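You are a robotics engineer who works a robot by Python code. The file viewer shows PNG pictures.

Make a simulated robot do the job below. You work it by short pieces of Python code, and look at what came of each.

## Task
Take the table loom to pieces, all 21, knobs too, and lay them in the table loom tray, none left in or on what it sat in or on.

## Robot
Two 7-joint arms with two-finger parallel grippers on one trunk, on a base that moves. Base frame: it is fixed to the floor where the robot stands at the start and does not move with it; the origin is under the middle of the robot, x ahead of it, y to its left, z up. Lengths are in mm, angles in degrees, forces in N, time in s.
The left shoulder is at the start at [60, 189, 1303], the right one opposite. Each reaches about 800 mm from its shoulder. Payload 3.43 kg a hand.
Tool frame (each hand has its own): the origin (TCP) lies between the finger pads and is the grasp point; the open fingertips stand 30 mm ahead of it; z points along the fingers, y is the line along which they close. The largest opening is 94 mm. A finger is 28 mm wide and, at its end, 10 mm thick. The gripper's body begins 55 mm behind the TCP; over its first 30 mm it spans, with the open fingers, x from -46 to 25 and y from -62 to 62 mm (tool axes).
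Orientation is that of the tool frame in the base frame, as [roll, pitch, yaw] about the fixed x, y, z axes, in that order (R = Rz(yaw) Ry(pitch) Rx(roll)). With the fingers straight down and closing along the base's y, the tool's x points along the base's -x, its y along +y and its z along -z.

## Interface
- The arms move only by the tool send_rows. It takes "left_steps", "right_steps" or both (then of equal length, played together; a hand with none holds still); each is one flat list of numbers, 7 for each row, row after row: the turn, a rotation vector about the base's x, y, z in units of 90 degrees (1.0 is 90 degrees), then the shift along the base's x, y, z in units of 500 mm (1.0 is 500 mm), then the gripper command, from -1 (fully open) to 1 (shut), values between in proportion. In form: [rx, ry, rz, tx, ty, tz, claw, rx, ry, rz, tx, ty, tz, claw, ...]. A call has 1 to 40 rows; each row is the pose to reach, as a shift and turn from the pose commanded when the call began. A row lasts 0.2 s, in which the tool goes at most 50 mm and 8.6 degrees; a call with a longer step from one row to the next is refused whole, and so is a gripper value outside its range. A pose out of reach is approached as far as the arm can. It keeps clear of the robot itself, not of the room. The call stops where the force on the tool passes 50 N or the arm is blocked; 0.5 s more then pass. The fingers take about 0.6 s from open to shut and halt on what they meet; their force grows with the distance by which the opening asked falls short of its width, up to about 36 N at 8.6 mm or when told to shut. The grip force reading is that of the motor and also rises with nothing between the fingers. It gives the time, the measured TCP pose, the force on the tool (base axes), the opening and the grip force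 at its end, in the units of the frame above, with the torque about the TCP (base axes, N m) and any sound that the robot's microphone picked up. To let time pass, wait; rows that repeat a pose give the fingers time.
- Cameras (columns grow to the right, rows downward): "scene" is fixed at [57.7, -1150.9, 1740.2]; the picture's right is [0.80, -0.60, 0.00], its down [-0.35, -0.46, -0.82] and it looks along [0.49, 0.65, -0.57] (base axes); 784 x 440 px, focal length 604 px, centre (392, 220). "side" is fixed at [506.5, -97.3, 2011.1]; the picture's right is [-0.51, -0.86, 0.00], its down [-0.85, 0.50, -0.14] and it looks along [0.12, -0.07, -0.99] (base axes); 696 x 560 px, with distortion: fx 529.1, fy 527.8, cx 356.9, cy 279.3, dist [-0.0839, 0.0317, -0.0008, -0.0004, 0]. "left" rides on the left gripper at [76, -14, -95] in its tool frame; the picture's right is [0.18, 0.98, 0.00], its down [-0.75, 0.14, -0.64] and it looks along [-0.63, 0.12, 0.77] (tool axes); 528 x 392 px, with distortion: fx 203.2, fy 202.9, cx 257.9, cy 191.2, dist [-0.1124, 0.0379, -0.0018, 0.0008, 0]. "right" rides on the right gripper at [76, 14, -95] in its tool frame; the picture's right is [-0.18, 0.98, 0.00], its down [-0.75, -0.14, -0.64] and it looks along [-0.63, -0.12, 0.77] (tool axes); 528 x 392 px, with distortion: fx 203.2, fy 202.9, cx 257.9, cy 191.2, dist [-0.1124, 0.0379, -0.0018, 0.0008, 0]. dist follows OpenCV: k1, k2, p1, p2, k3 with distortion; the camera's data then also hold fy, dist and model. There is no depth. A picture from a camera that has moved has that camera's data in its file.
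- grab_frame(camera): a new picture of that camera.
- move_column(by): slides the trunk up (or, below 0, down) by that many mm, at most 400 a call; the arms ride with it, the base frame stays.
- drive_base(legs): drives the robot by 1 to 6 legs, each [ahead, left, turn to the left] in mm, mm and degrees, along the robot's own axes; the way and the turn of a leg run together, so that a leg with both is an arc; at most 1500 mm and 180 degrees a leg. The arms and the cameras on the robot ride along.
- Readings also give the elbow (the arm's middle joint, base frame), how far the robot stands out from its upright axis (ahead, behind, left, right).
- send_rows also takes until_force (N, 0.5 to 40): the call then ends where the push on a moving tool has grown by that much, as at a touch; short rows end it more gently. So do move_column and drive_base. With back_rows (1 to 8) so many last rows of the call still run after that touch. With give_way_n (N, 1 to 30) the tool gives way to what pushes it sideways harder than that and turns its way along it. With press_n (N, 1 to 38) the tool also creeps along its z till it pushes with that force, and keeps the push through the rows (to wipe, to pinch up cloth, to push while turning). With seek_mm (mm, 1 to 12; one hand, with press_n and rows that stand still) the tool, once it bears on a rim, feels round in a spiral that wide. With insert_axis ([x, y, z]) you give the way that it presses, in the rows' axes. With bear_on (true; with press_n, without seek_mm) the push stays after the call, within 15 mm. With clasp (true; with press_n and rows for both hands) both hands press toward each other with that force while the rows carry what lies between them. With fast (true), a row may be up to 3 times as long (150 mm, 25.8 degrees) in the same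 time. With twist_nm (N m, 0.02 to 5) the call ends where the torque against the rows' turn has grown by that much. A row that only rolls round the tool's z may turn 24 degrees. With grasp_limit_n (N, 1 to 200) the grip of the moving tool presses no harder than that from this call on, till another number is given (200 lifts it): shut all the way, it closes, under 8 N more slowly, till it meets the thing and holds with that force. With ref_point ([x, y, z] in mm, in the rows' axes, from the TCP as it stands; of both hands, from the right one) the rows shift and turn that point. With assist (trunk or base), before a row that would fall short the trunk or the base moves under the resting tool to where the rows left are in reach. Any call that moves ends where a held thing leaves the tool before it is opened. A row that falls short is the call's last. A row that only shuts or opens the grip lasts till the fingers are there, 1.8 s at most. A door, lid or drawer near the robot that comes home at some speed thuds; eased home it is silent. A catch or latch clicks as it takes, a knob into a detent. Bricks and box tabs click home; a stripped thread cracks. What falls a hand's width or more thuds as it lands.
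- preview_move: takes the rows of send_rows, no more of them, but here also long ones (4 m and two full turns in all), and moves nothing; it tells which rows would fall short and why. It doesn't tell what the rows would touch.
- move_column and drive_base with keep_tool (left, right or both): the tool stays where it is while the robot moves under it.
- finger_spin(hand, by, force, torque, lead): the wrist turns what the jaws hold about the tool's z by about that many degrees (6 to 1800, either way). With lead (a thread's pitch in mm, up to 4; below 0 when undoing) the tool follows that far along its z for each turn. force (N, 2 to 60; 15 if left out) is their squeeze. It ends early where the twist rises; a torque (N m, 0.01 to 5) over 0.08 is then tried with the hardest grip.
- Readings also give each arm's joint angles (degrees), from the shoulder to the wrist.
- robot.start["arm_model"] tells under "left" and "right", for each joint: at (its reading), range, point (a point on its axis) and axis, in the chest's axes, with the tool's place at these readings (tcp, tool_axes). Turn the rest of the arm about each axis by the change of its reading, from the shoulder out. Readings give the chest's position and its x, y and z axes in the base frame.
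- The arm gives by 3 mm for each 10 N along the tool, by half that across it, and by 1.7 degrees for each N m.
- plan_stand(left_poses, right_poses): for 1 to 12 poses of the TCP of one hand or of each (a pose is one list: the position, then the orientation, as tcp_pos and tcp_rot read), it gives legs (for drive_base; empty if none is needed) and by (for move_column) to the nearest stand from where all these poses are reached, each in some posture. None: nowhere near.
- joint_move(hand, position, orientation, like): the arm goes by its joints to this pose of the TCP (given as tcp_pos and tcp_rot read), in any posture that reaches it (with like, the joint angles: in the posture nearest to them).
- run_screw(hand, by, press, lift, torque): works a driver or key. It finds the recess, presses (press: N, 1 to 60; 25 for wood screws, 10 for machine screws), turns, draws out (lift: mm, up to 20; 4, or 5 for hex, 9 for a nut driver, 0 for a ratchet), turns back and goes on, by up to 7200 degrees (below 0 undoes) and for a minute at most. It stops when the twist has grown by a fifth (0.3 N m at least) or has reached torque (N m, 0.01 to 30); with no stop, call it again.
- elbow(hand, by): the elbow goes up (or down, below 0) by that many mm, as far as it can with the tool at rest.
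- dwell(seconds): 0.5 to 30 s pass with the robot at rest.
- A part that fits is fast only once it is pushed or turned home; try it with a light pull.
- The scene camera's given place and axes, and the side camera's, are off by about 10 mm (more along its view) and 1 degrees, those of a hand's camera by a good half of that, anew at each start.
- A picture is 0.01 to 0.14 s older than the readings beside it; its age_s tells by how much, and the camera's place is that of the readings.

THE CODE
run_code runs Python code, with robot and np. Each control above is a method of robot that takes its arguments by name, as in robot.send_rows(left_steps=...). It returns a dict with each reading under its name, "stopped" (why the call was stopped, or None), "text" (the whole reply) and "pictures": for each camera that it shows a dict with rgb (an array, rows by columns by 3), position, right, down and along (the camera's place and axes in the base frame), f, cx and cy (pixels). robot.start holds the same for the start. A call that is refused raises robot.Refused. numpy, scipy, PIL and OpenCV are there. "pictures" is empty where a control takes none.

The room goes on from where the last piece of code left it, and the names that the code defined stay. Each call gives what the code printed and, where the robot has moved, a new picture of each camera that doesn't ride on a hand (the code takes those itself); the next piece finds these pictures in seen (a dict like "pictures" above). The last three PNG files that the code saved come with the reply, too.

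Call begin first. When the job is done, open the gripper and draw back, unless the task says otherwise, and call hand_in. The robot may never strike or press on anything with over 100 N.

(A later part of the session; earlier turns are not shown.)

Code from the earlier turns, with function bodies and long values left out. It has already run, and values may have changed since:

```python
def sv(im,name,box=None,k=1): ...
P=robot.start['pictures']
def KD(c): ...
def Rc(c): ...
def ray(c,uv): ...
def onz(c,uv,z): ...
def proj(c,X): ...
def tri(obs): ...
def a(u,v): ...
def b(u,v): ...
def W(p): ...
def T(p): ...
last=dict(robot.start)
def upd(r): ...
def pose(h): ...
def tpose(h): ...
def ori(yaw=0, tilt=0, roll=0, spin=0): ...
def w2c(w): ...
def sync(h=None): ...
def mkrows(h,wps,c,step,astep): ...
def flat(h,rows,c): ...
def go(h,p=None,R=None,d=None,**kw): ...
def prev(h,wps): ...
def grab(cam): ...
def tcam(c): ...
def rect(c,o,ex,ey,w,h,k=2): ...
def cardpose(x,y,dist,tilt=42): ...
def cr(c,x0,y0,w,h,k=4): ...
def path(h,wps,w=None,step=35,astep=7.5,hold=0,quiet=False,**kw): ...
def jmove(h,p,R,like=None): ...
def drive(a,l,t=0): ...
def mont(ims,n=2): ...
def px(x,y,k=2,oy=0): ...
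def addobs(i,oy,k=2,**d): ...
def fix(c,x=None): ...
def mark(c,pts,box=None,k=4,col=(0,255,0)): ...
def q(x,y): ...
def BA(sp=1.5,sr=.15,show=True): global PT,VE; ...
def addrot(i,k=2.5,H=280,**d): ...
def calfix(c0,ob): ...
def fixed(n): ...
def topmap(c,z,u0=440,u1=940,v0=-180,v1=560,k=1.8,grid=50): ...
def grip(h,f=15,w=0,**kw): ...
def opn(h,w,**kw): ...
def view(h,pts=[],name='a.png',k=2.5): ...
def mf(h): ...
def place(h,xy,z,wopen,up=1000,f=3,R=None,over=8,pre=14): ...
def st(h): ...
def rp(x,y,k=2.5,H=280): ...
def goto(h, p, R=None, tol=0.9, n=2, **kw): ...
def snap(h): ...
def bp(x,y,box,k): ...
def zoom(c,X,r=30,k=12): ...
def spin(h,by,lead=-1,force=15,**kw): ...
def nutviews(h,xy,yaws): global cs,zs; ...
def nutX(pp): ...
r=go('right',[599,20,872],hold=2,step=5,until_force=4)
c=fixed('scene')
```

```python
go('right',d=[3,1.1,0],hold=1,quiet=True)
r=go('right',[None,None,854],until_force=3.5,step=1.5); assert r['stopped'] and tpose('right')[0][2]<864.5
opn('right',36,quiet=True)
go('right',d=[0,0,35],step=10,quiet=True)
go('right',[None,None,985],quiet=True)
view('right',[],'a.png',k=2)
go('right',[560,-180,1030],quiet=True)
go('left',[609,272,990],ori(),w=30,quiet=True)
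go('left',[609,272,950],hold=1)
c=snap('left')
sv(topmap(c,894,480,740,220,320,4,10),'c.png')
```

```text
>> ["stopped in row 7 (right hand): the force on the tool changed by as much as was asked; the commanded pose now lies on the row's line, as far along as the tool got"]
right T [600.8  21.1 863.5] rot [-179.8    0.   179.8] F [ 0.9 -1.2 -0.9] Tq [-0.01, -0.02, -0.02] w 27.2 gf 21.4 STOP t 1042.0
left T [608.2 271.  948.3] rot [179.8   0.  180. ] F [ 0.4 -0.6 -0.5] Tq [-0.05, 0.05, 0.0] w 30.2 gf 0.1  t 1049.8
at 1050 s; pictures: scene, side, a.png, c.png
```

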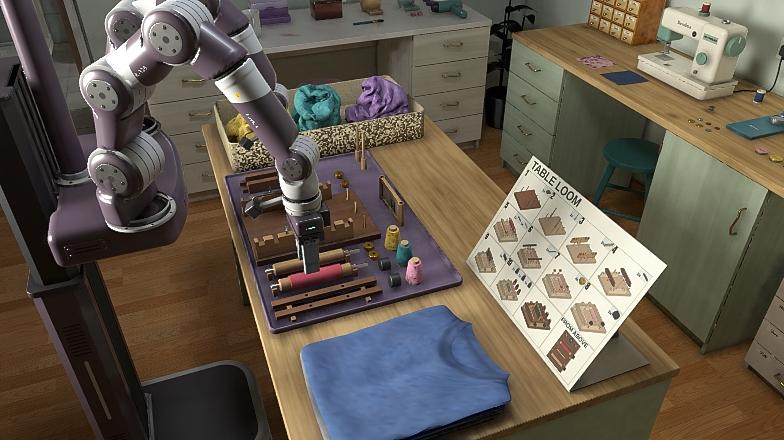

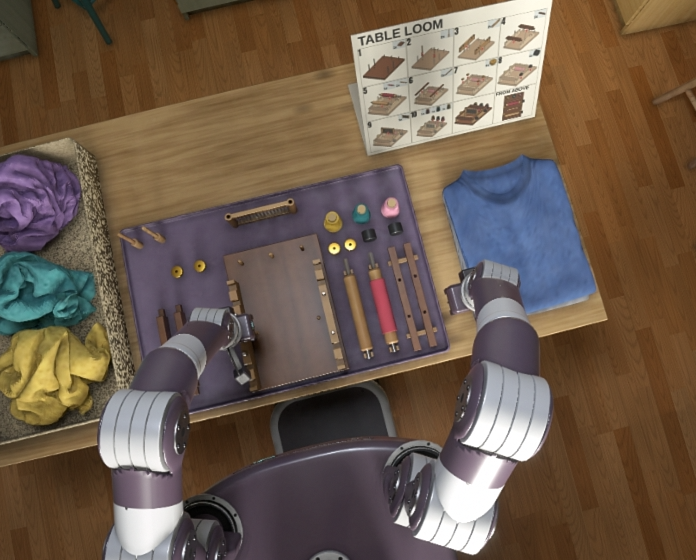

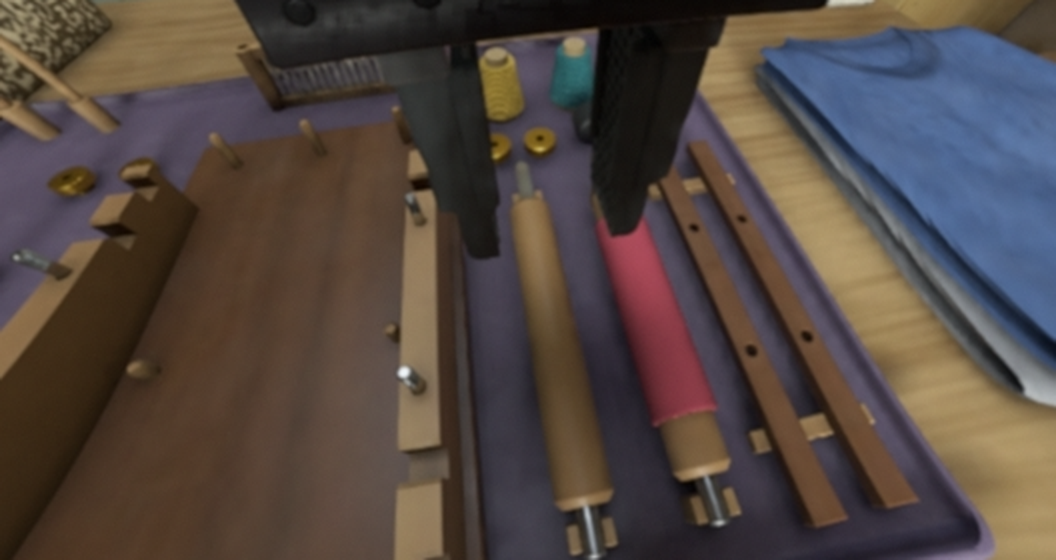

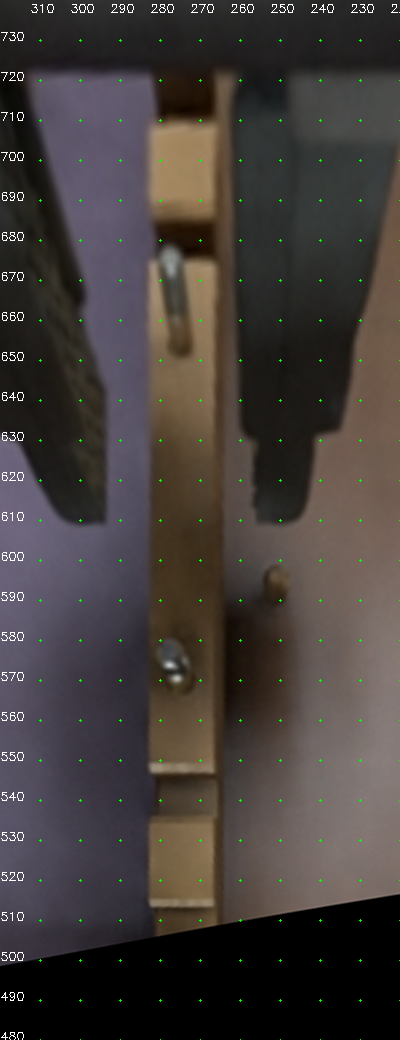

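```python
go('left',[611,274.5,945],quiet=True)
r=go('left',[None,None,900],until_force=5,step=8); assert not r['stopped']
grip('left',25); assert 13<last['left_gripper_width']<18
r=go('left',d=[0,0,20],until_force=6,step=2,hold=2);print(mf('left'))
if not r['stopped']:
    r=go('left',d=[0,0,65],until_force=5,step=4,hold=2);print(mf('left'))
view('left',[],'a.png',k=2)
c=fixed('scene');sv(c['rgb'],'c.png',(220,130,400,280),6)
```

```text
left T [609.6 271.2 898.3] rot [179.8   0.  180. ] F [ 0.5 -0.5  0.5] Tq [-0.01, -0.01, -0.01] w 30.2 gf 0.0  t 1052.7
left T [610.  271.4 898.4] rot [179.8  -0.1 180. ] F [ 2.8 -0.3  1.4] Tq [0.01, -0.01, -0.03] w 19.6 gf 22.7  t 1053.9
Traceback (most recent call last):
  File "code76", line 4, in <module>
    grip('left',25); assert 13<last['left_gripper_width']<18
                            ^^^^^^^^^^^^^^^^^^^^^^^^^^^^^^^^
AssertionError
at 1054 s; pictures: scene, side
```

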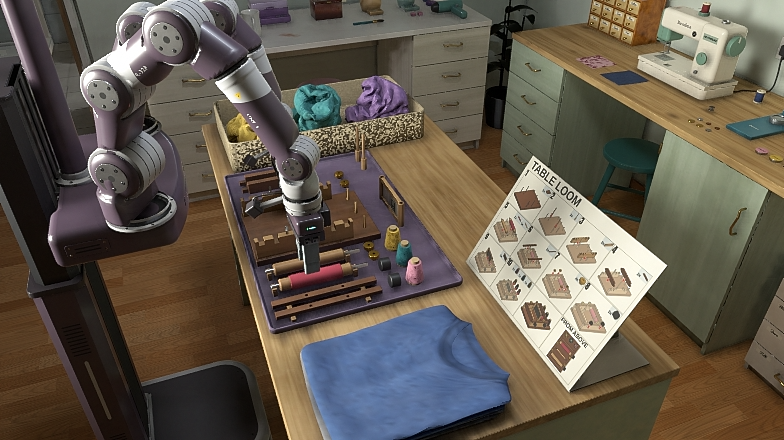

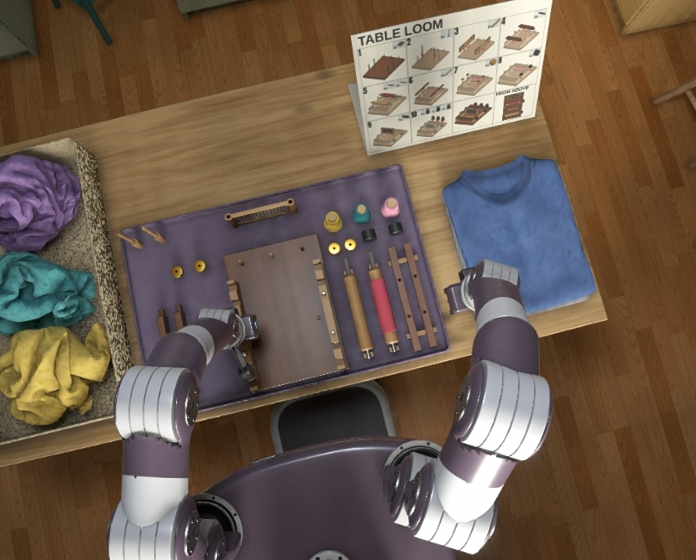

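```python
r=go('left',d=[0,0,20],until_force=6,step=2,hold=2);print(mf('left'))
if not r['stopped']:
    r=go('left',d=[0,0,65],until_force=5,step=4,hold=2);print(mf('left'))
view('left',[],'a.png',k=2)
c=fixed('scene');sv(c['rgb'],'c.png',(220,130,400,280),6)
```

```text
left T [610.5 273.4 918.2] rot [179.8  -0.2 180. ] F [-0.4  0.6 -0.8] Tq [0.02, 0.02, -0.02] w 15.9 gf 22.7  t 1056.5
[ 0.1  0.1 -1.4]
left T [610.8 272.2 983.9] rot [ 179.6   -0.1 -179.9] F [ 0.6 -0.  -1.2] Tq [0.01, 0.03, 0.02] w 15.9 gf 22.9  t 1060.7
[-0.1  0.1 -1.2]
at 1061 s; pictures: scene, side, a.png, c.png
```

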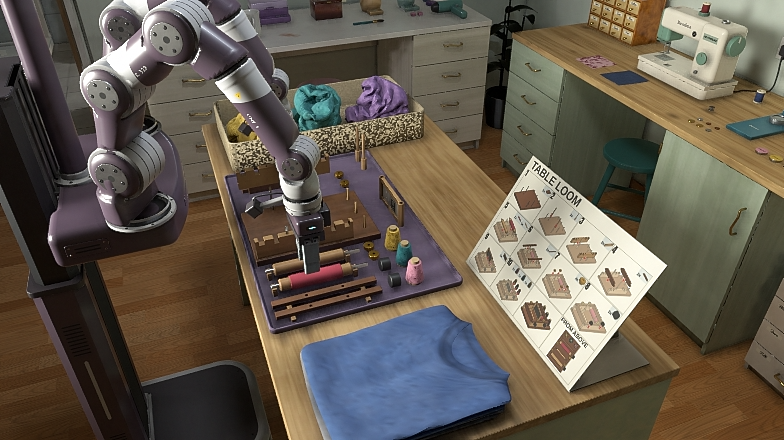

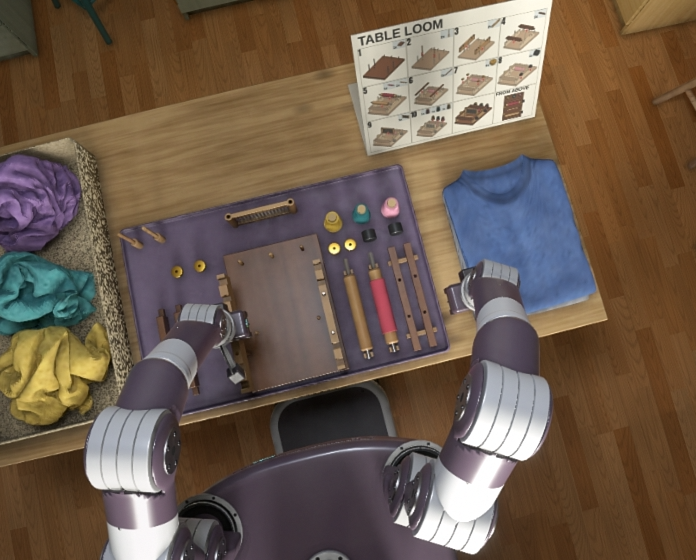

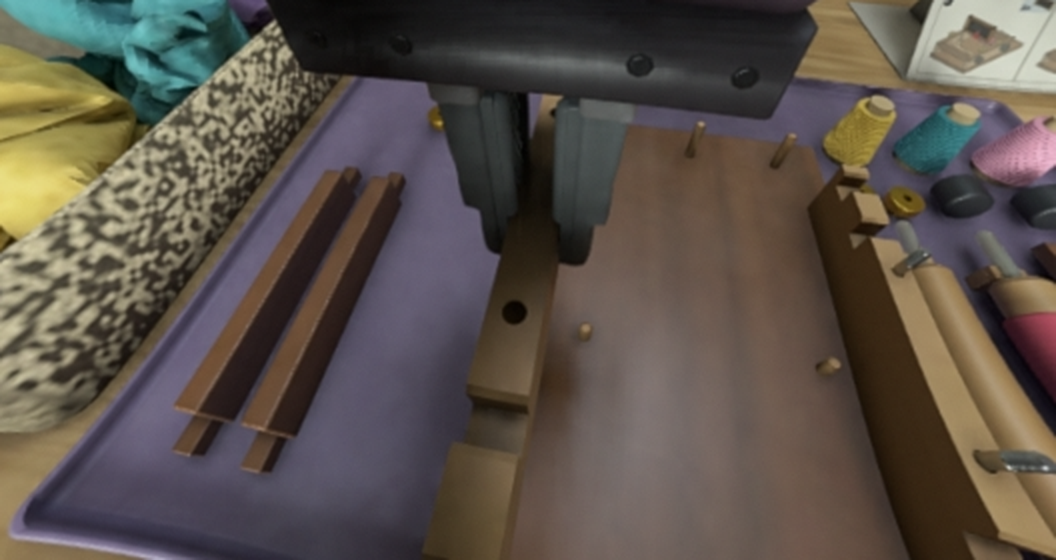

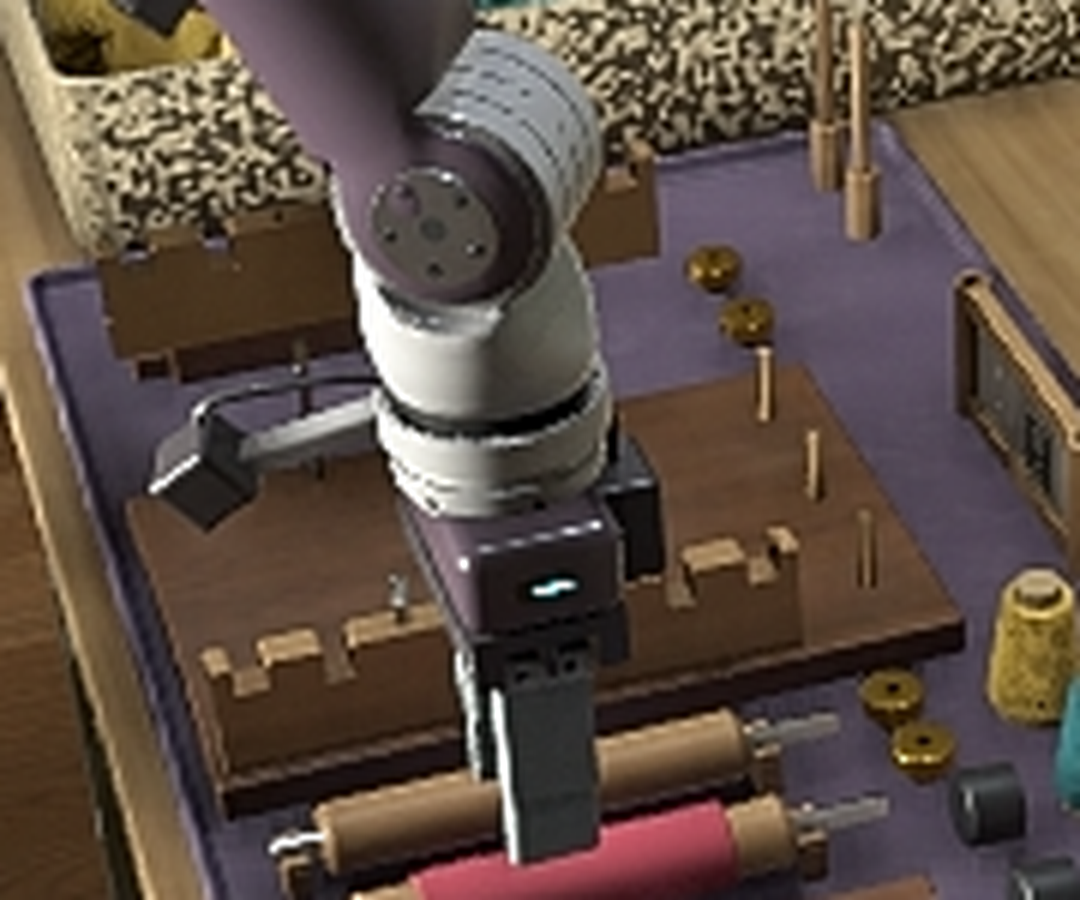

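```python
go('left',[None,None,1000],quiet=True,step=15)
assert place('left',(615,368),880,26,up=1000,over=8,pre=14)
view('left',[],'a.png',k=2)
go('right',[520,-260,1050],quiet=True)
go('left',[609,84,1000],ori(),w=30,quiet=True)
go('left',[609,84,950],hold=1)
c=snap('left')
sv(topmap(c,894,480,740,30,130,4,10),'c.png')
```

```text
>> ["stopped in row 7 (left hand): the force on the tool changed by as much as was asked; the commanded pose now lies on the row's line, as far along as the tool got"]
left T [614.4 365.7 880.2] rot [ 179.8   -0.1 -179.9] F [ 1.  -1.2  0.3] Tq [0.02, 0.14, -0.01] w 15.9 gf 22.6 STOP t 1065.6
left T [607.   84.5 949.2] rot [-179.8    0.  -179.8] F [-0.8  0.5  0. ] Tq [0.01, 0.0, 0.02] w 29.5 gf 0.2  t 1072.9
at 1073 s; pictures: scene, side, a.png, c.png
```

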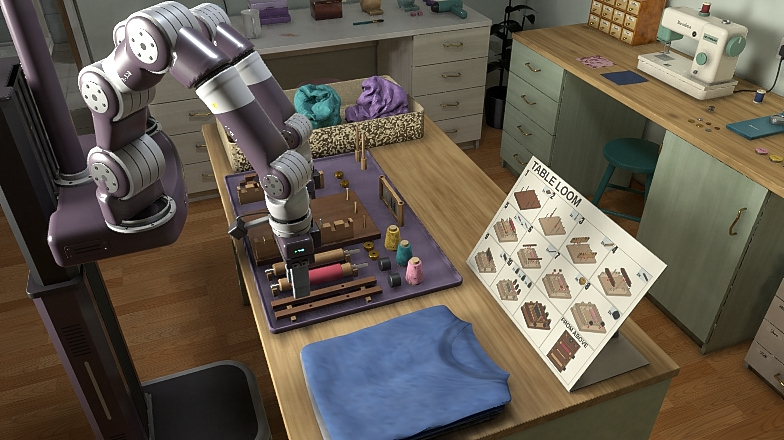

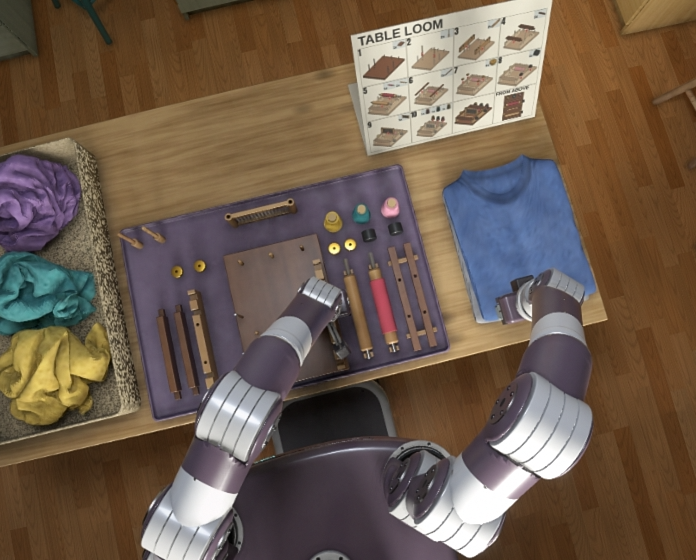

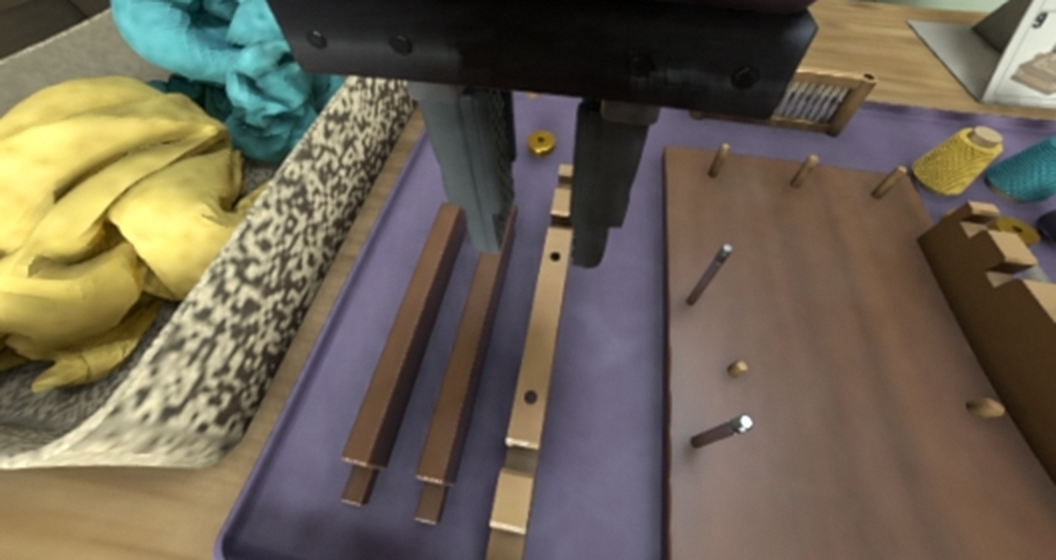

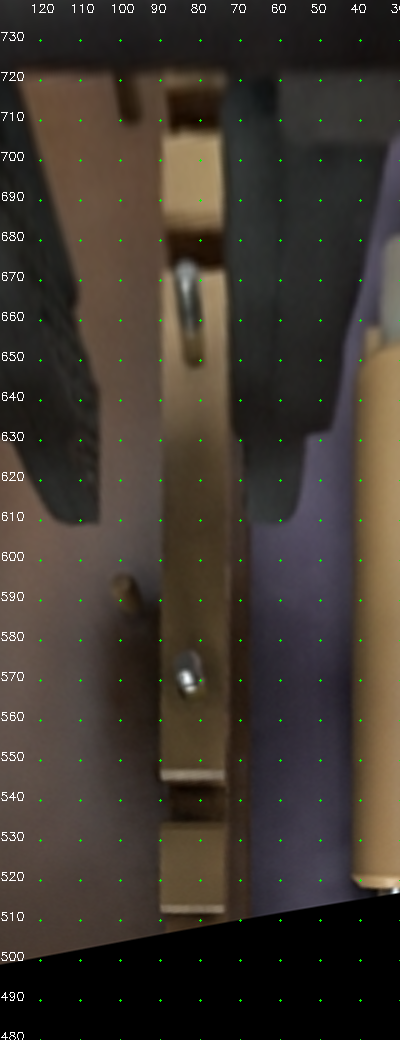

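```python
go('left',[610,81.7,945],quiet=True)
r=go('left',[None,None,900],until_force=5,step=8); assert not r['stopped']
grip('left',25); go('left',hold=3)
r=go('left',d=[0,0,20],until_force=6,step=2,hold=2);print(mf('left')); assert not r['stopped']
r=go('left',d=[0,0,65],until_force=5,step=4,hold=2);print(mf('left')); assert not r['stopped']
assert 13<last['left_gripper_width']<18 and mf('left')[2]>-3
go('left',[None,None,1010],quiet=True,step=15)
assert place('left',(615,324),880,25,up=1000,over=8,pre=14)
view('left',[],'a.png',k=2)
go('left',[None,None,1040],w=94,quiet=True)
path('left',[([500,420,1060],ori()),([470,520,1080],ori())],quiet=True)
go('right',[480,-260,1080],w=94,quiet=True)
c=fixed('side');sv(topmap(c,840,grid=0),'b.png')
c=fixed('scene');sv(c['rgb'],'c.png',(210,120,480,340),4.5)
```

```text
left T [611.9  81.8 900.1] rot [-179.8   -0.1 -179.8] F [ 0.  -0.8 -0.4] Tq [0.03, 0.03, -0.03] w 29.5 gf 0.0  t 1075.7
left T [609.7  81.9 899.5] rot [179.8  -0.1 179.9] F [-0.4  1.7  0.1] Tq [-0.04, -0.03, 0.06] w 15.7 gf 21.5  t 1077.1
left T [609.8  81.9 899.4] rot [179.8  -0.1 179.9] F [0.5 2.2 0.2] Tq [-0.0, 0.05, 0.0] w 15.7 gf 22.0  t 1077.9
left T [609.8  81.7 919.8] rot [179.8  -0.1 179.9] F [ 0.5  2.  -1.5] Tq [0.05, -0.03, -0.02] w 15.7 gf 21.1  t 1080.5
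[ 0.3  2.1 -2.2]
left T [611.3  82.4 983. ] rot [179.8  -0.1 179.9] F [ 0.1 -0.4 -2.2] Tq [-0.01, -0.02, 0.01] w 15.7 gf 21.8  t 1084.5
[-0.1  0.3 -1. ]
  >> ["stopped in row 7 (left hand): the force on the tool changed by as much as was asked; the commanded pose now lies on the row's line, as far along as the tool got"]
left T [615.5 324.3 880. ] rot [179.8  -0.1 179.9] F [ 0.4  0.4 -0.3] Tq [0.01, -0.05, 0.0] w 15.7 gf 21.5 STOP t 1090.5
at 1098 s; pictures: scene, side, a.png, b.png, c.png
```

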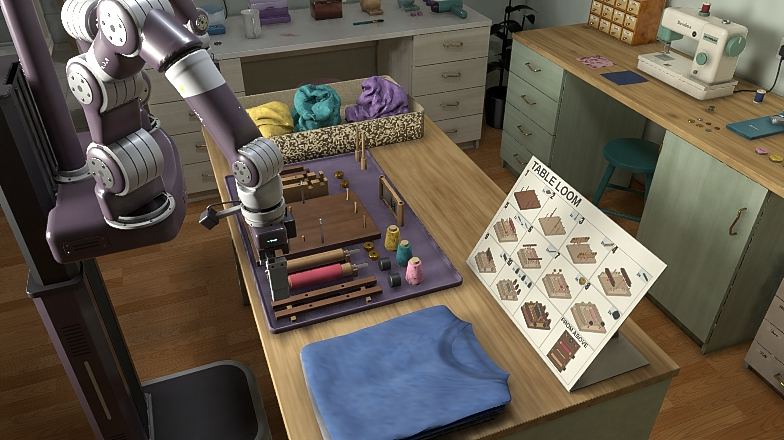

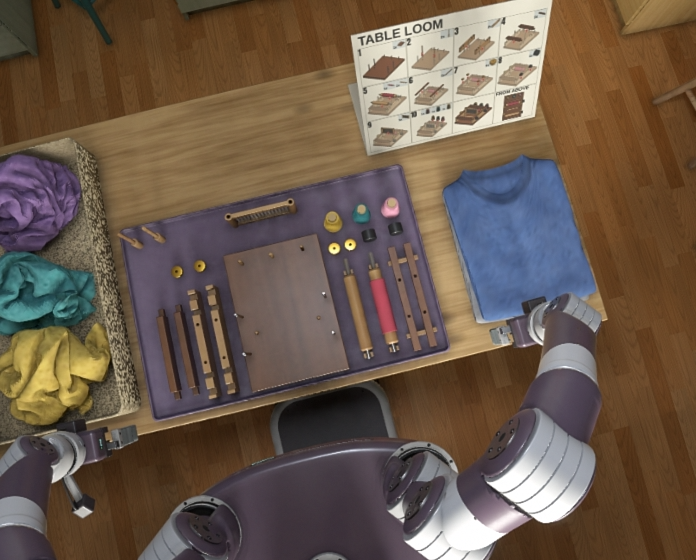

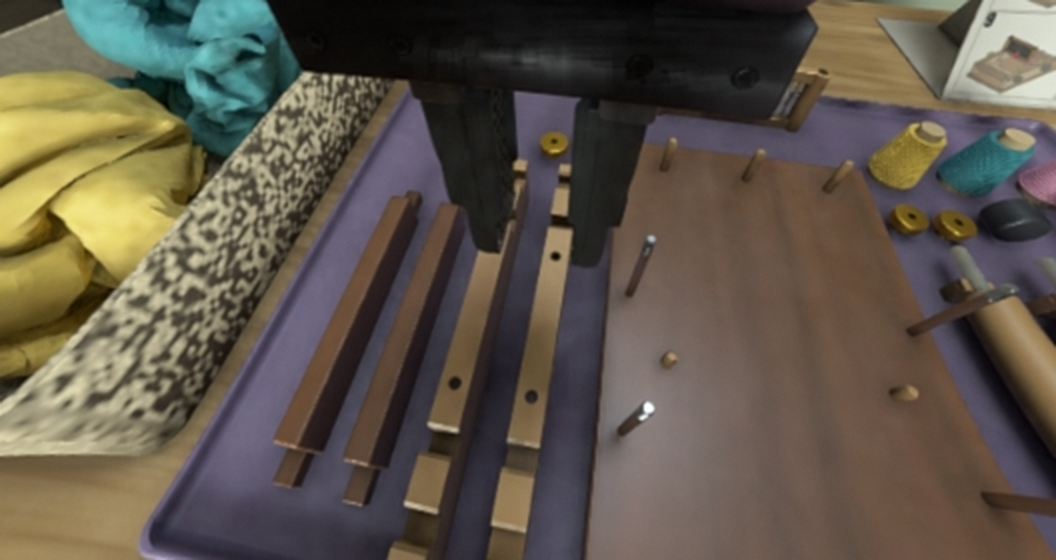

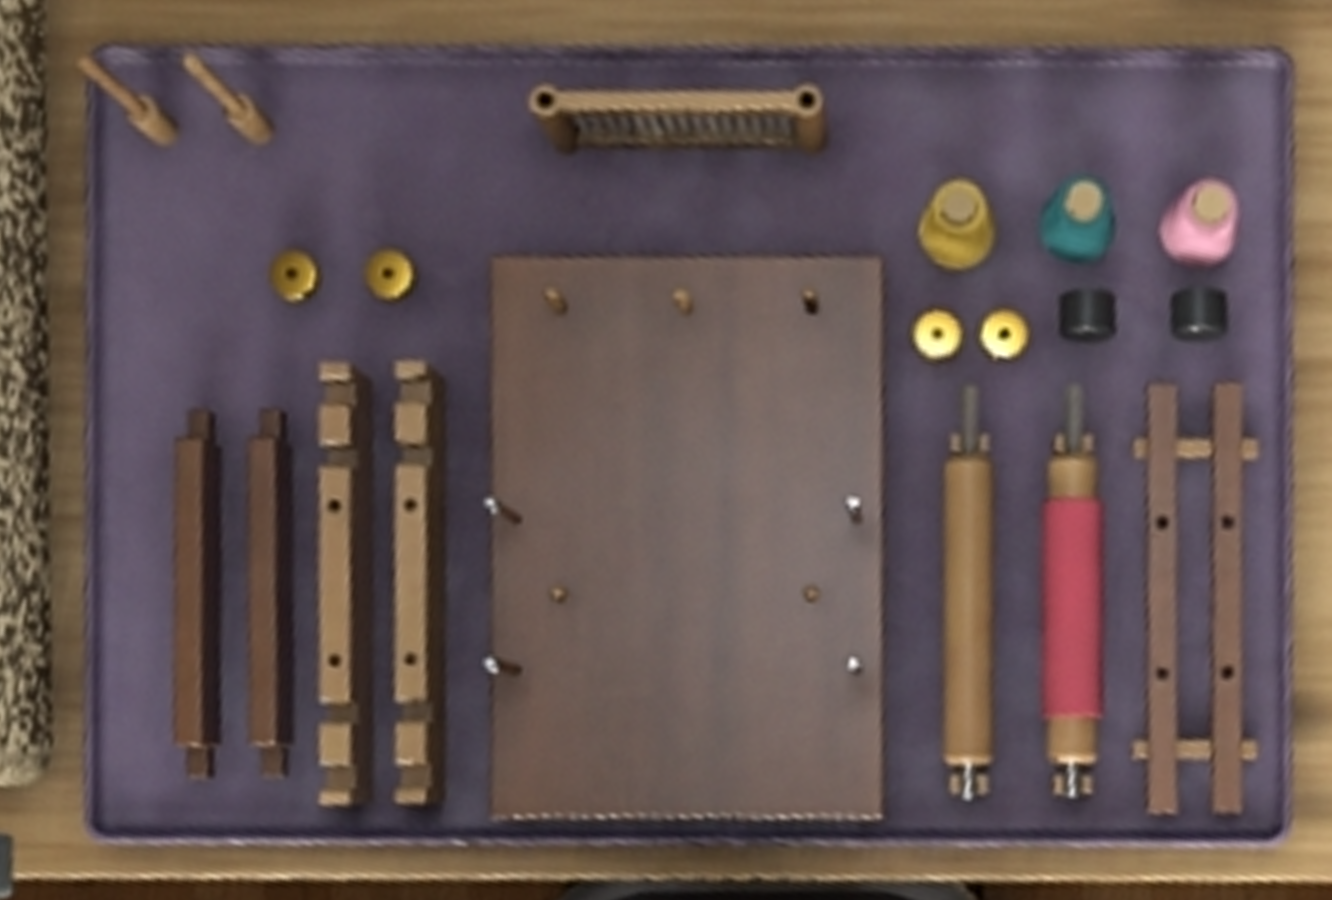

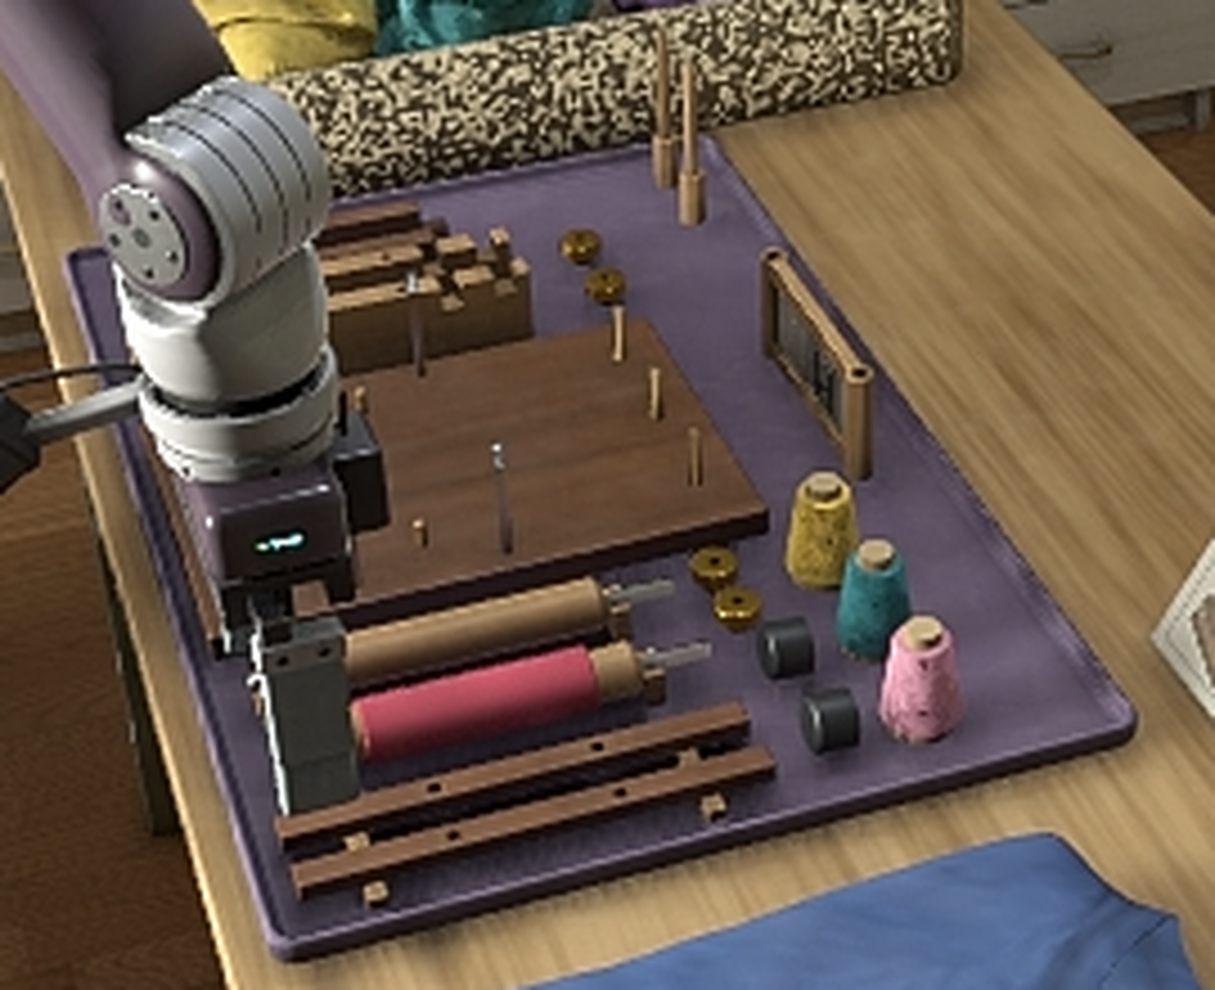

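```python
s0=fixed('side')['rgb'].copy()
drive(-200,0)
upd(robot.dwell(seconds=5))
s1=fixed('side')['rgb'];s2=fixed('scene')['rgb']
sv(s2,'a.png',(200,70,690,440),2.6)
d=np.abs(s1.astype(int)-P['side']['rgb'].astype(int)).max(2); e=np.abs(s1.astype(int)-s0.astype(int)).max(2)
sv(np.hstack([np.clip(d*3,0,255),np.clip(e*3,0,255)]),'b.png')
st('left');st('right')
```

```text
None [64.4, 169.8, -15.9] [ 13.5 181.1   0. ]
left T [ 268.2  520.7 1082.3] rot [-179.5    0.2  180. ] F [-0.  -0.2  0.6] Tq [-0.01, 0.02, 0.03] w 93.7 gf 0.0  t 1104.8
right T [ 281.2 -258.1 1078.5] rot [-179.8    0.1 -179.5] F [-0.3 -0.3  0.1] Tq [0.01, 0.0, -0.01] w 93.9 gf 0.0  t 1104.8
at 1105 s; pictures: scene, side, a.png, b.png
```

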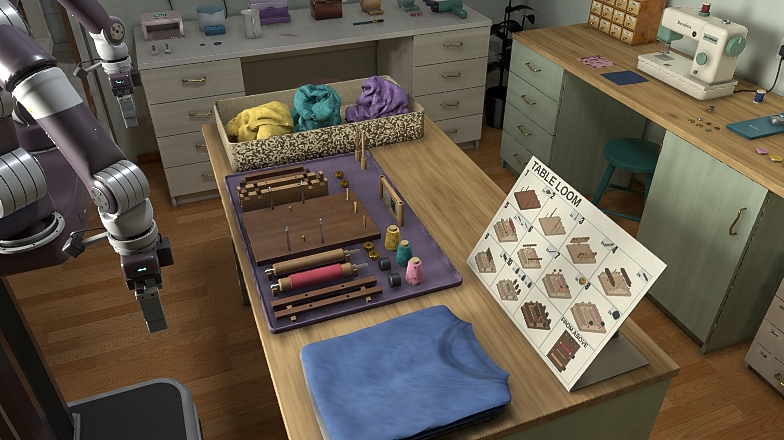

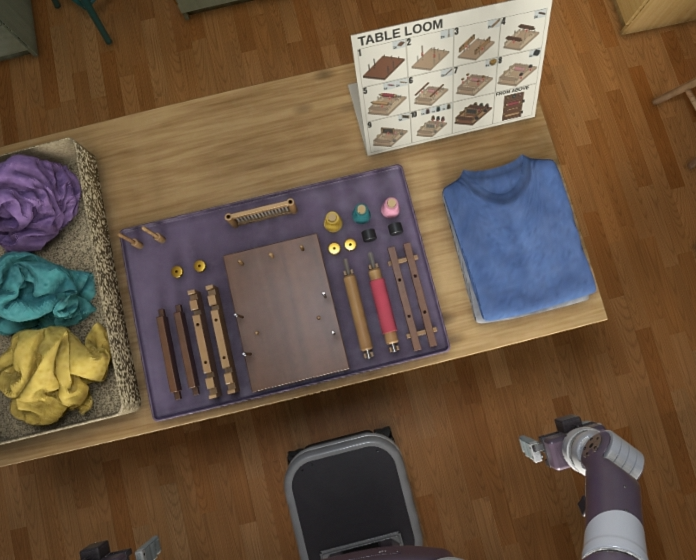

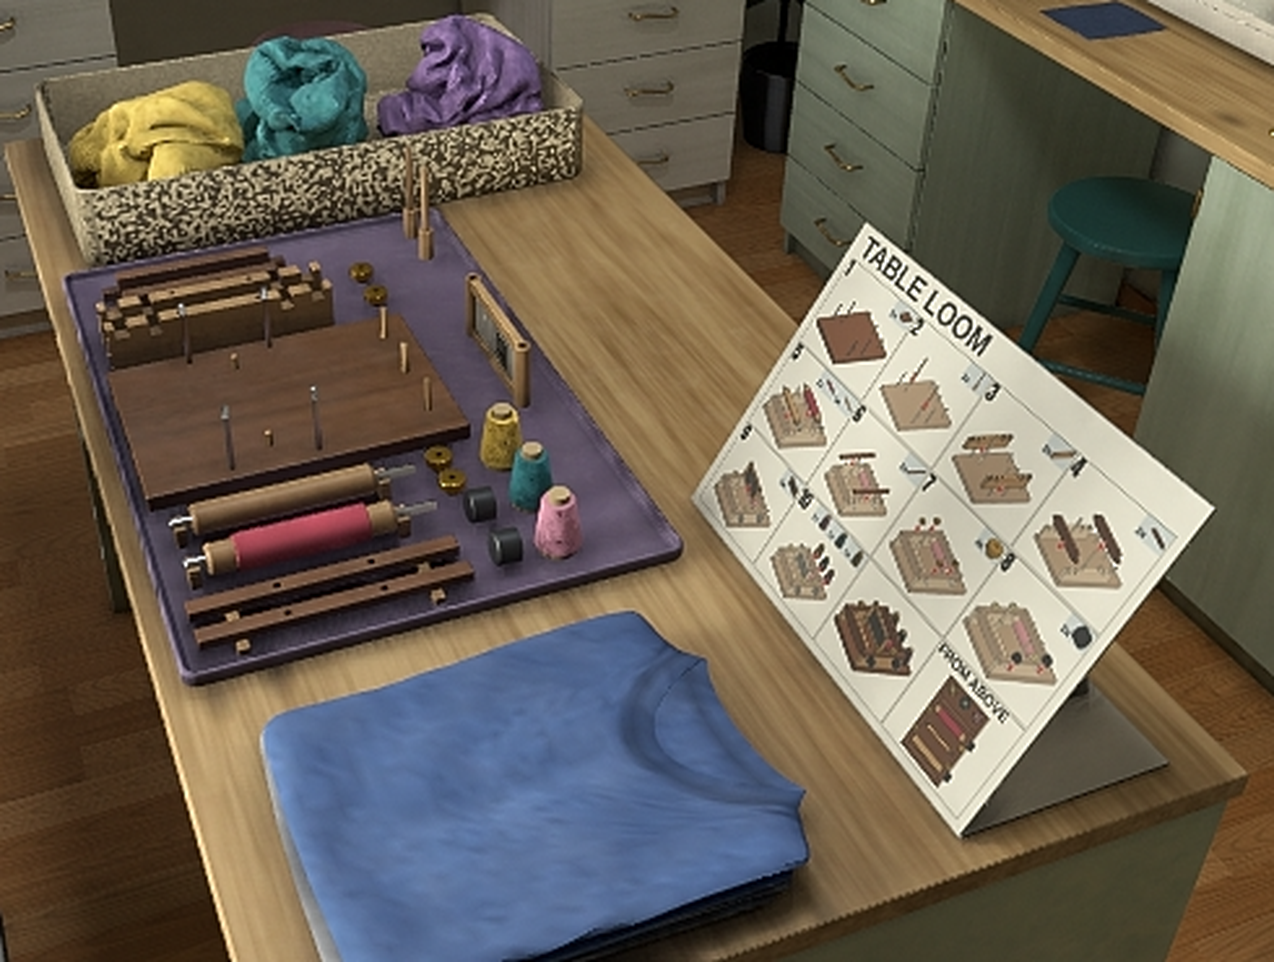

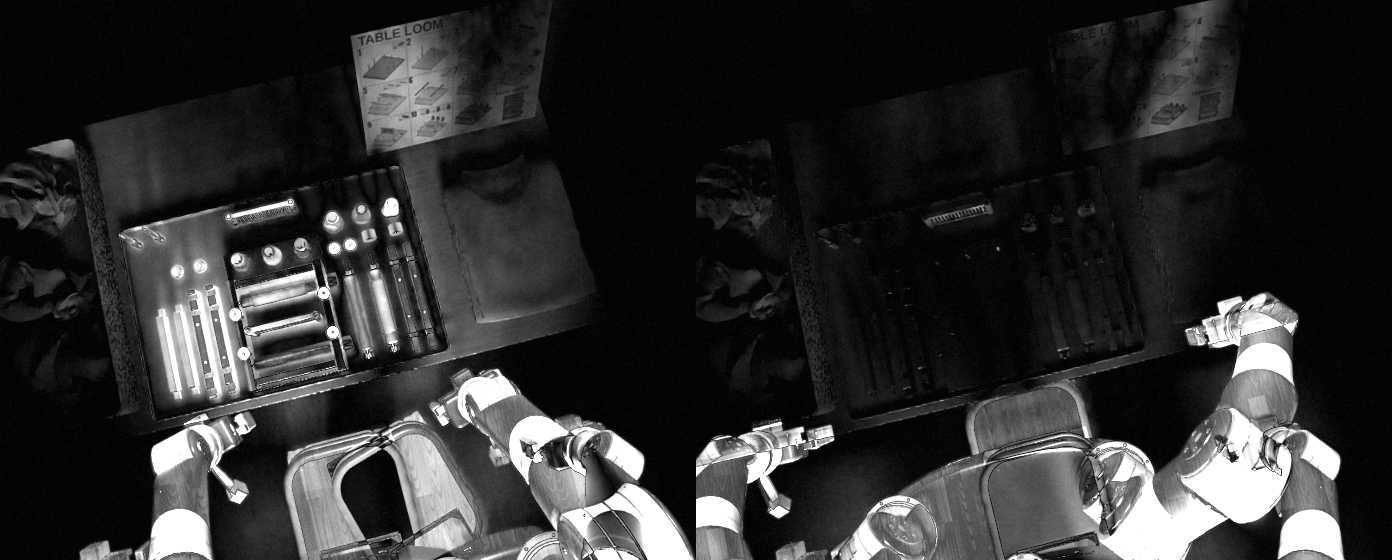

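Request:
hand_in()

```text
Handed in.
```

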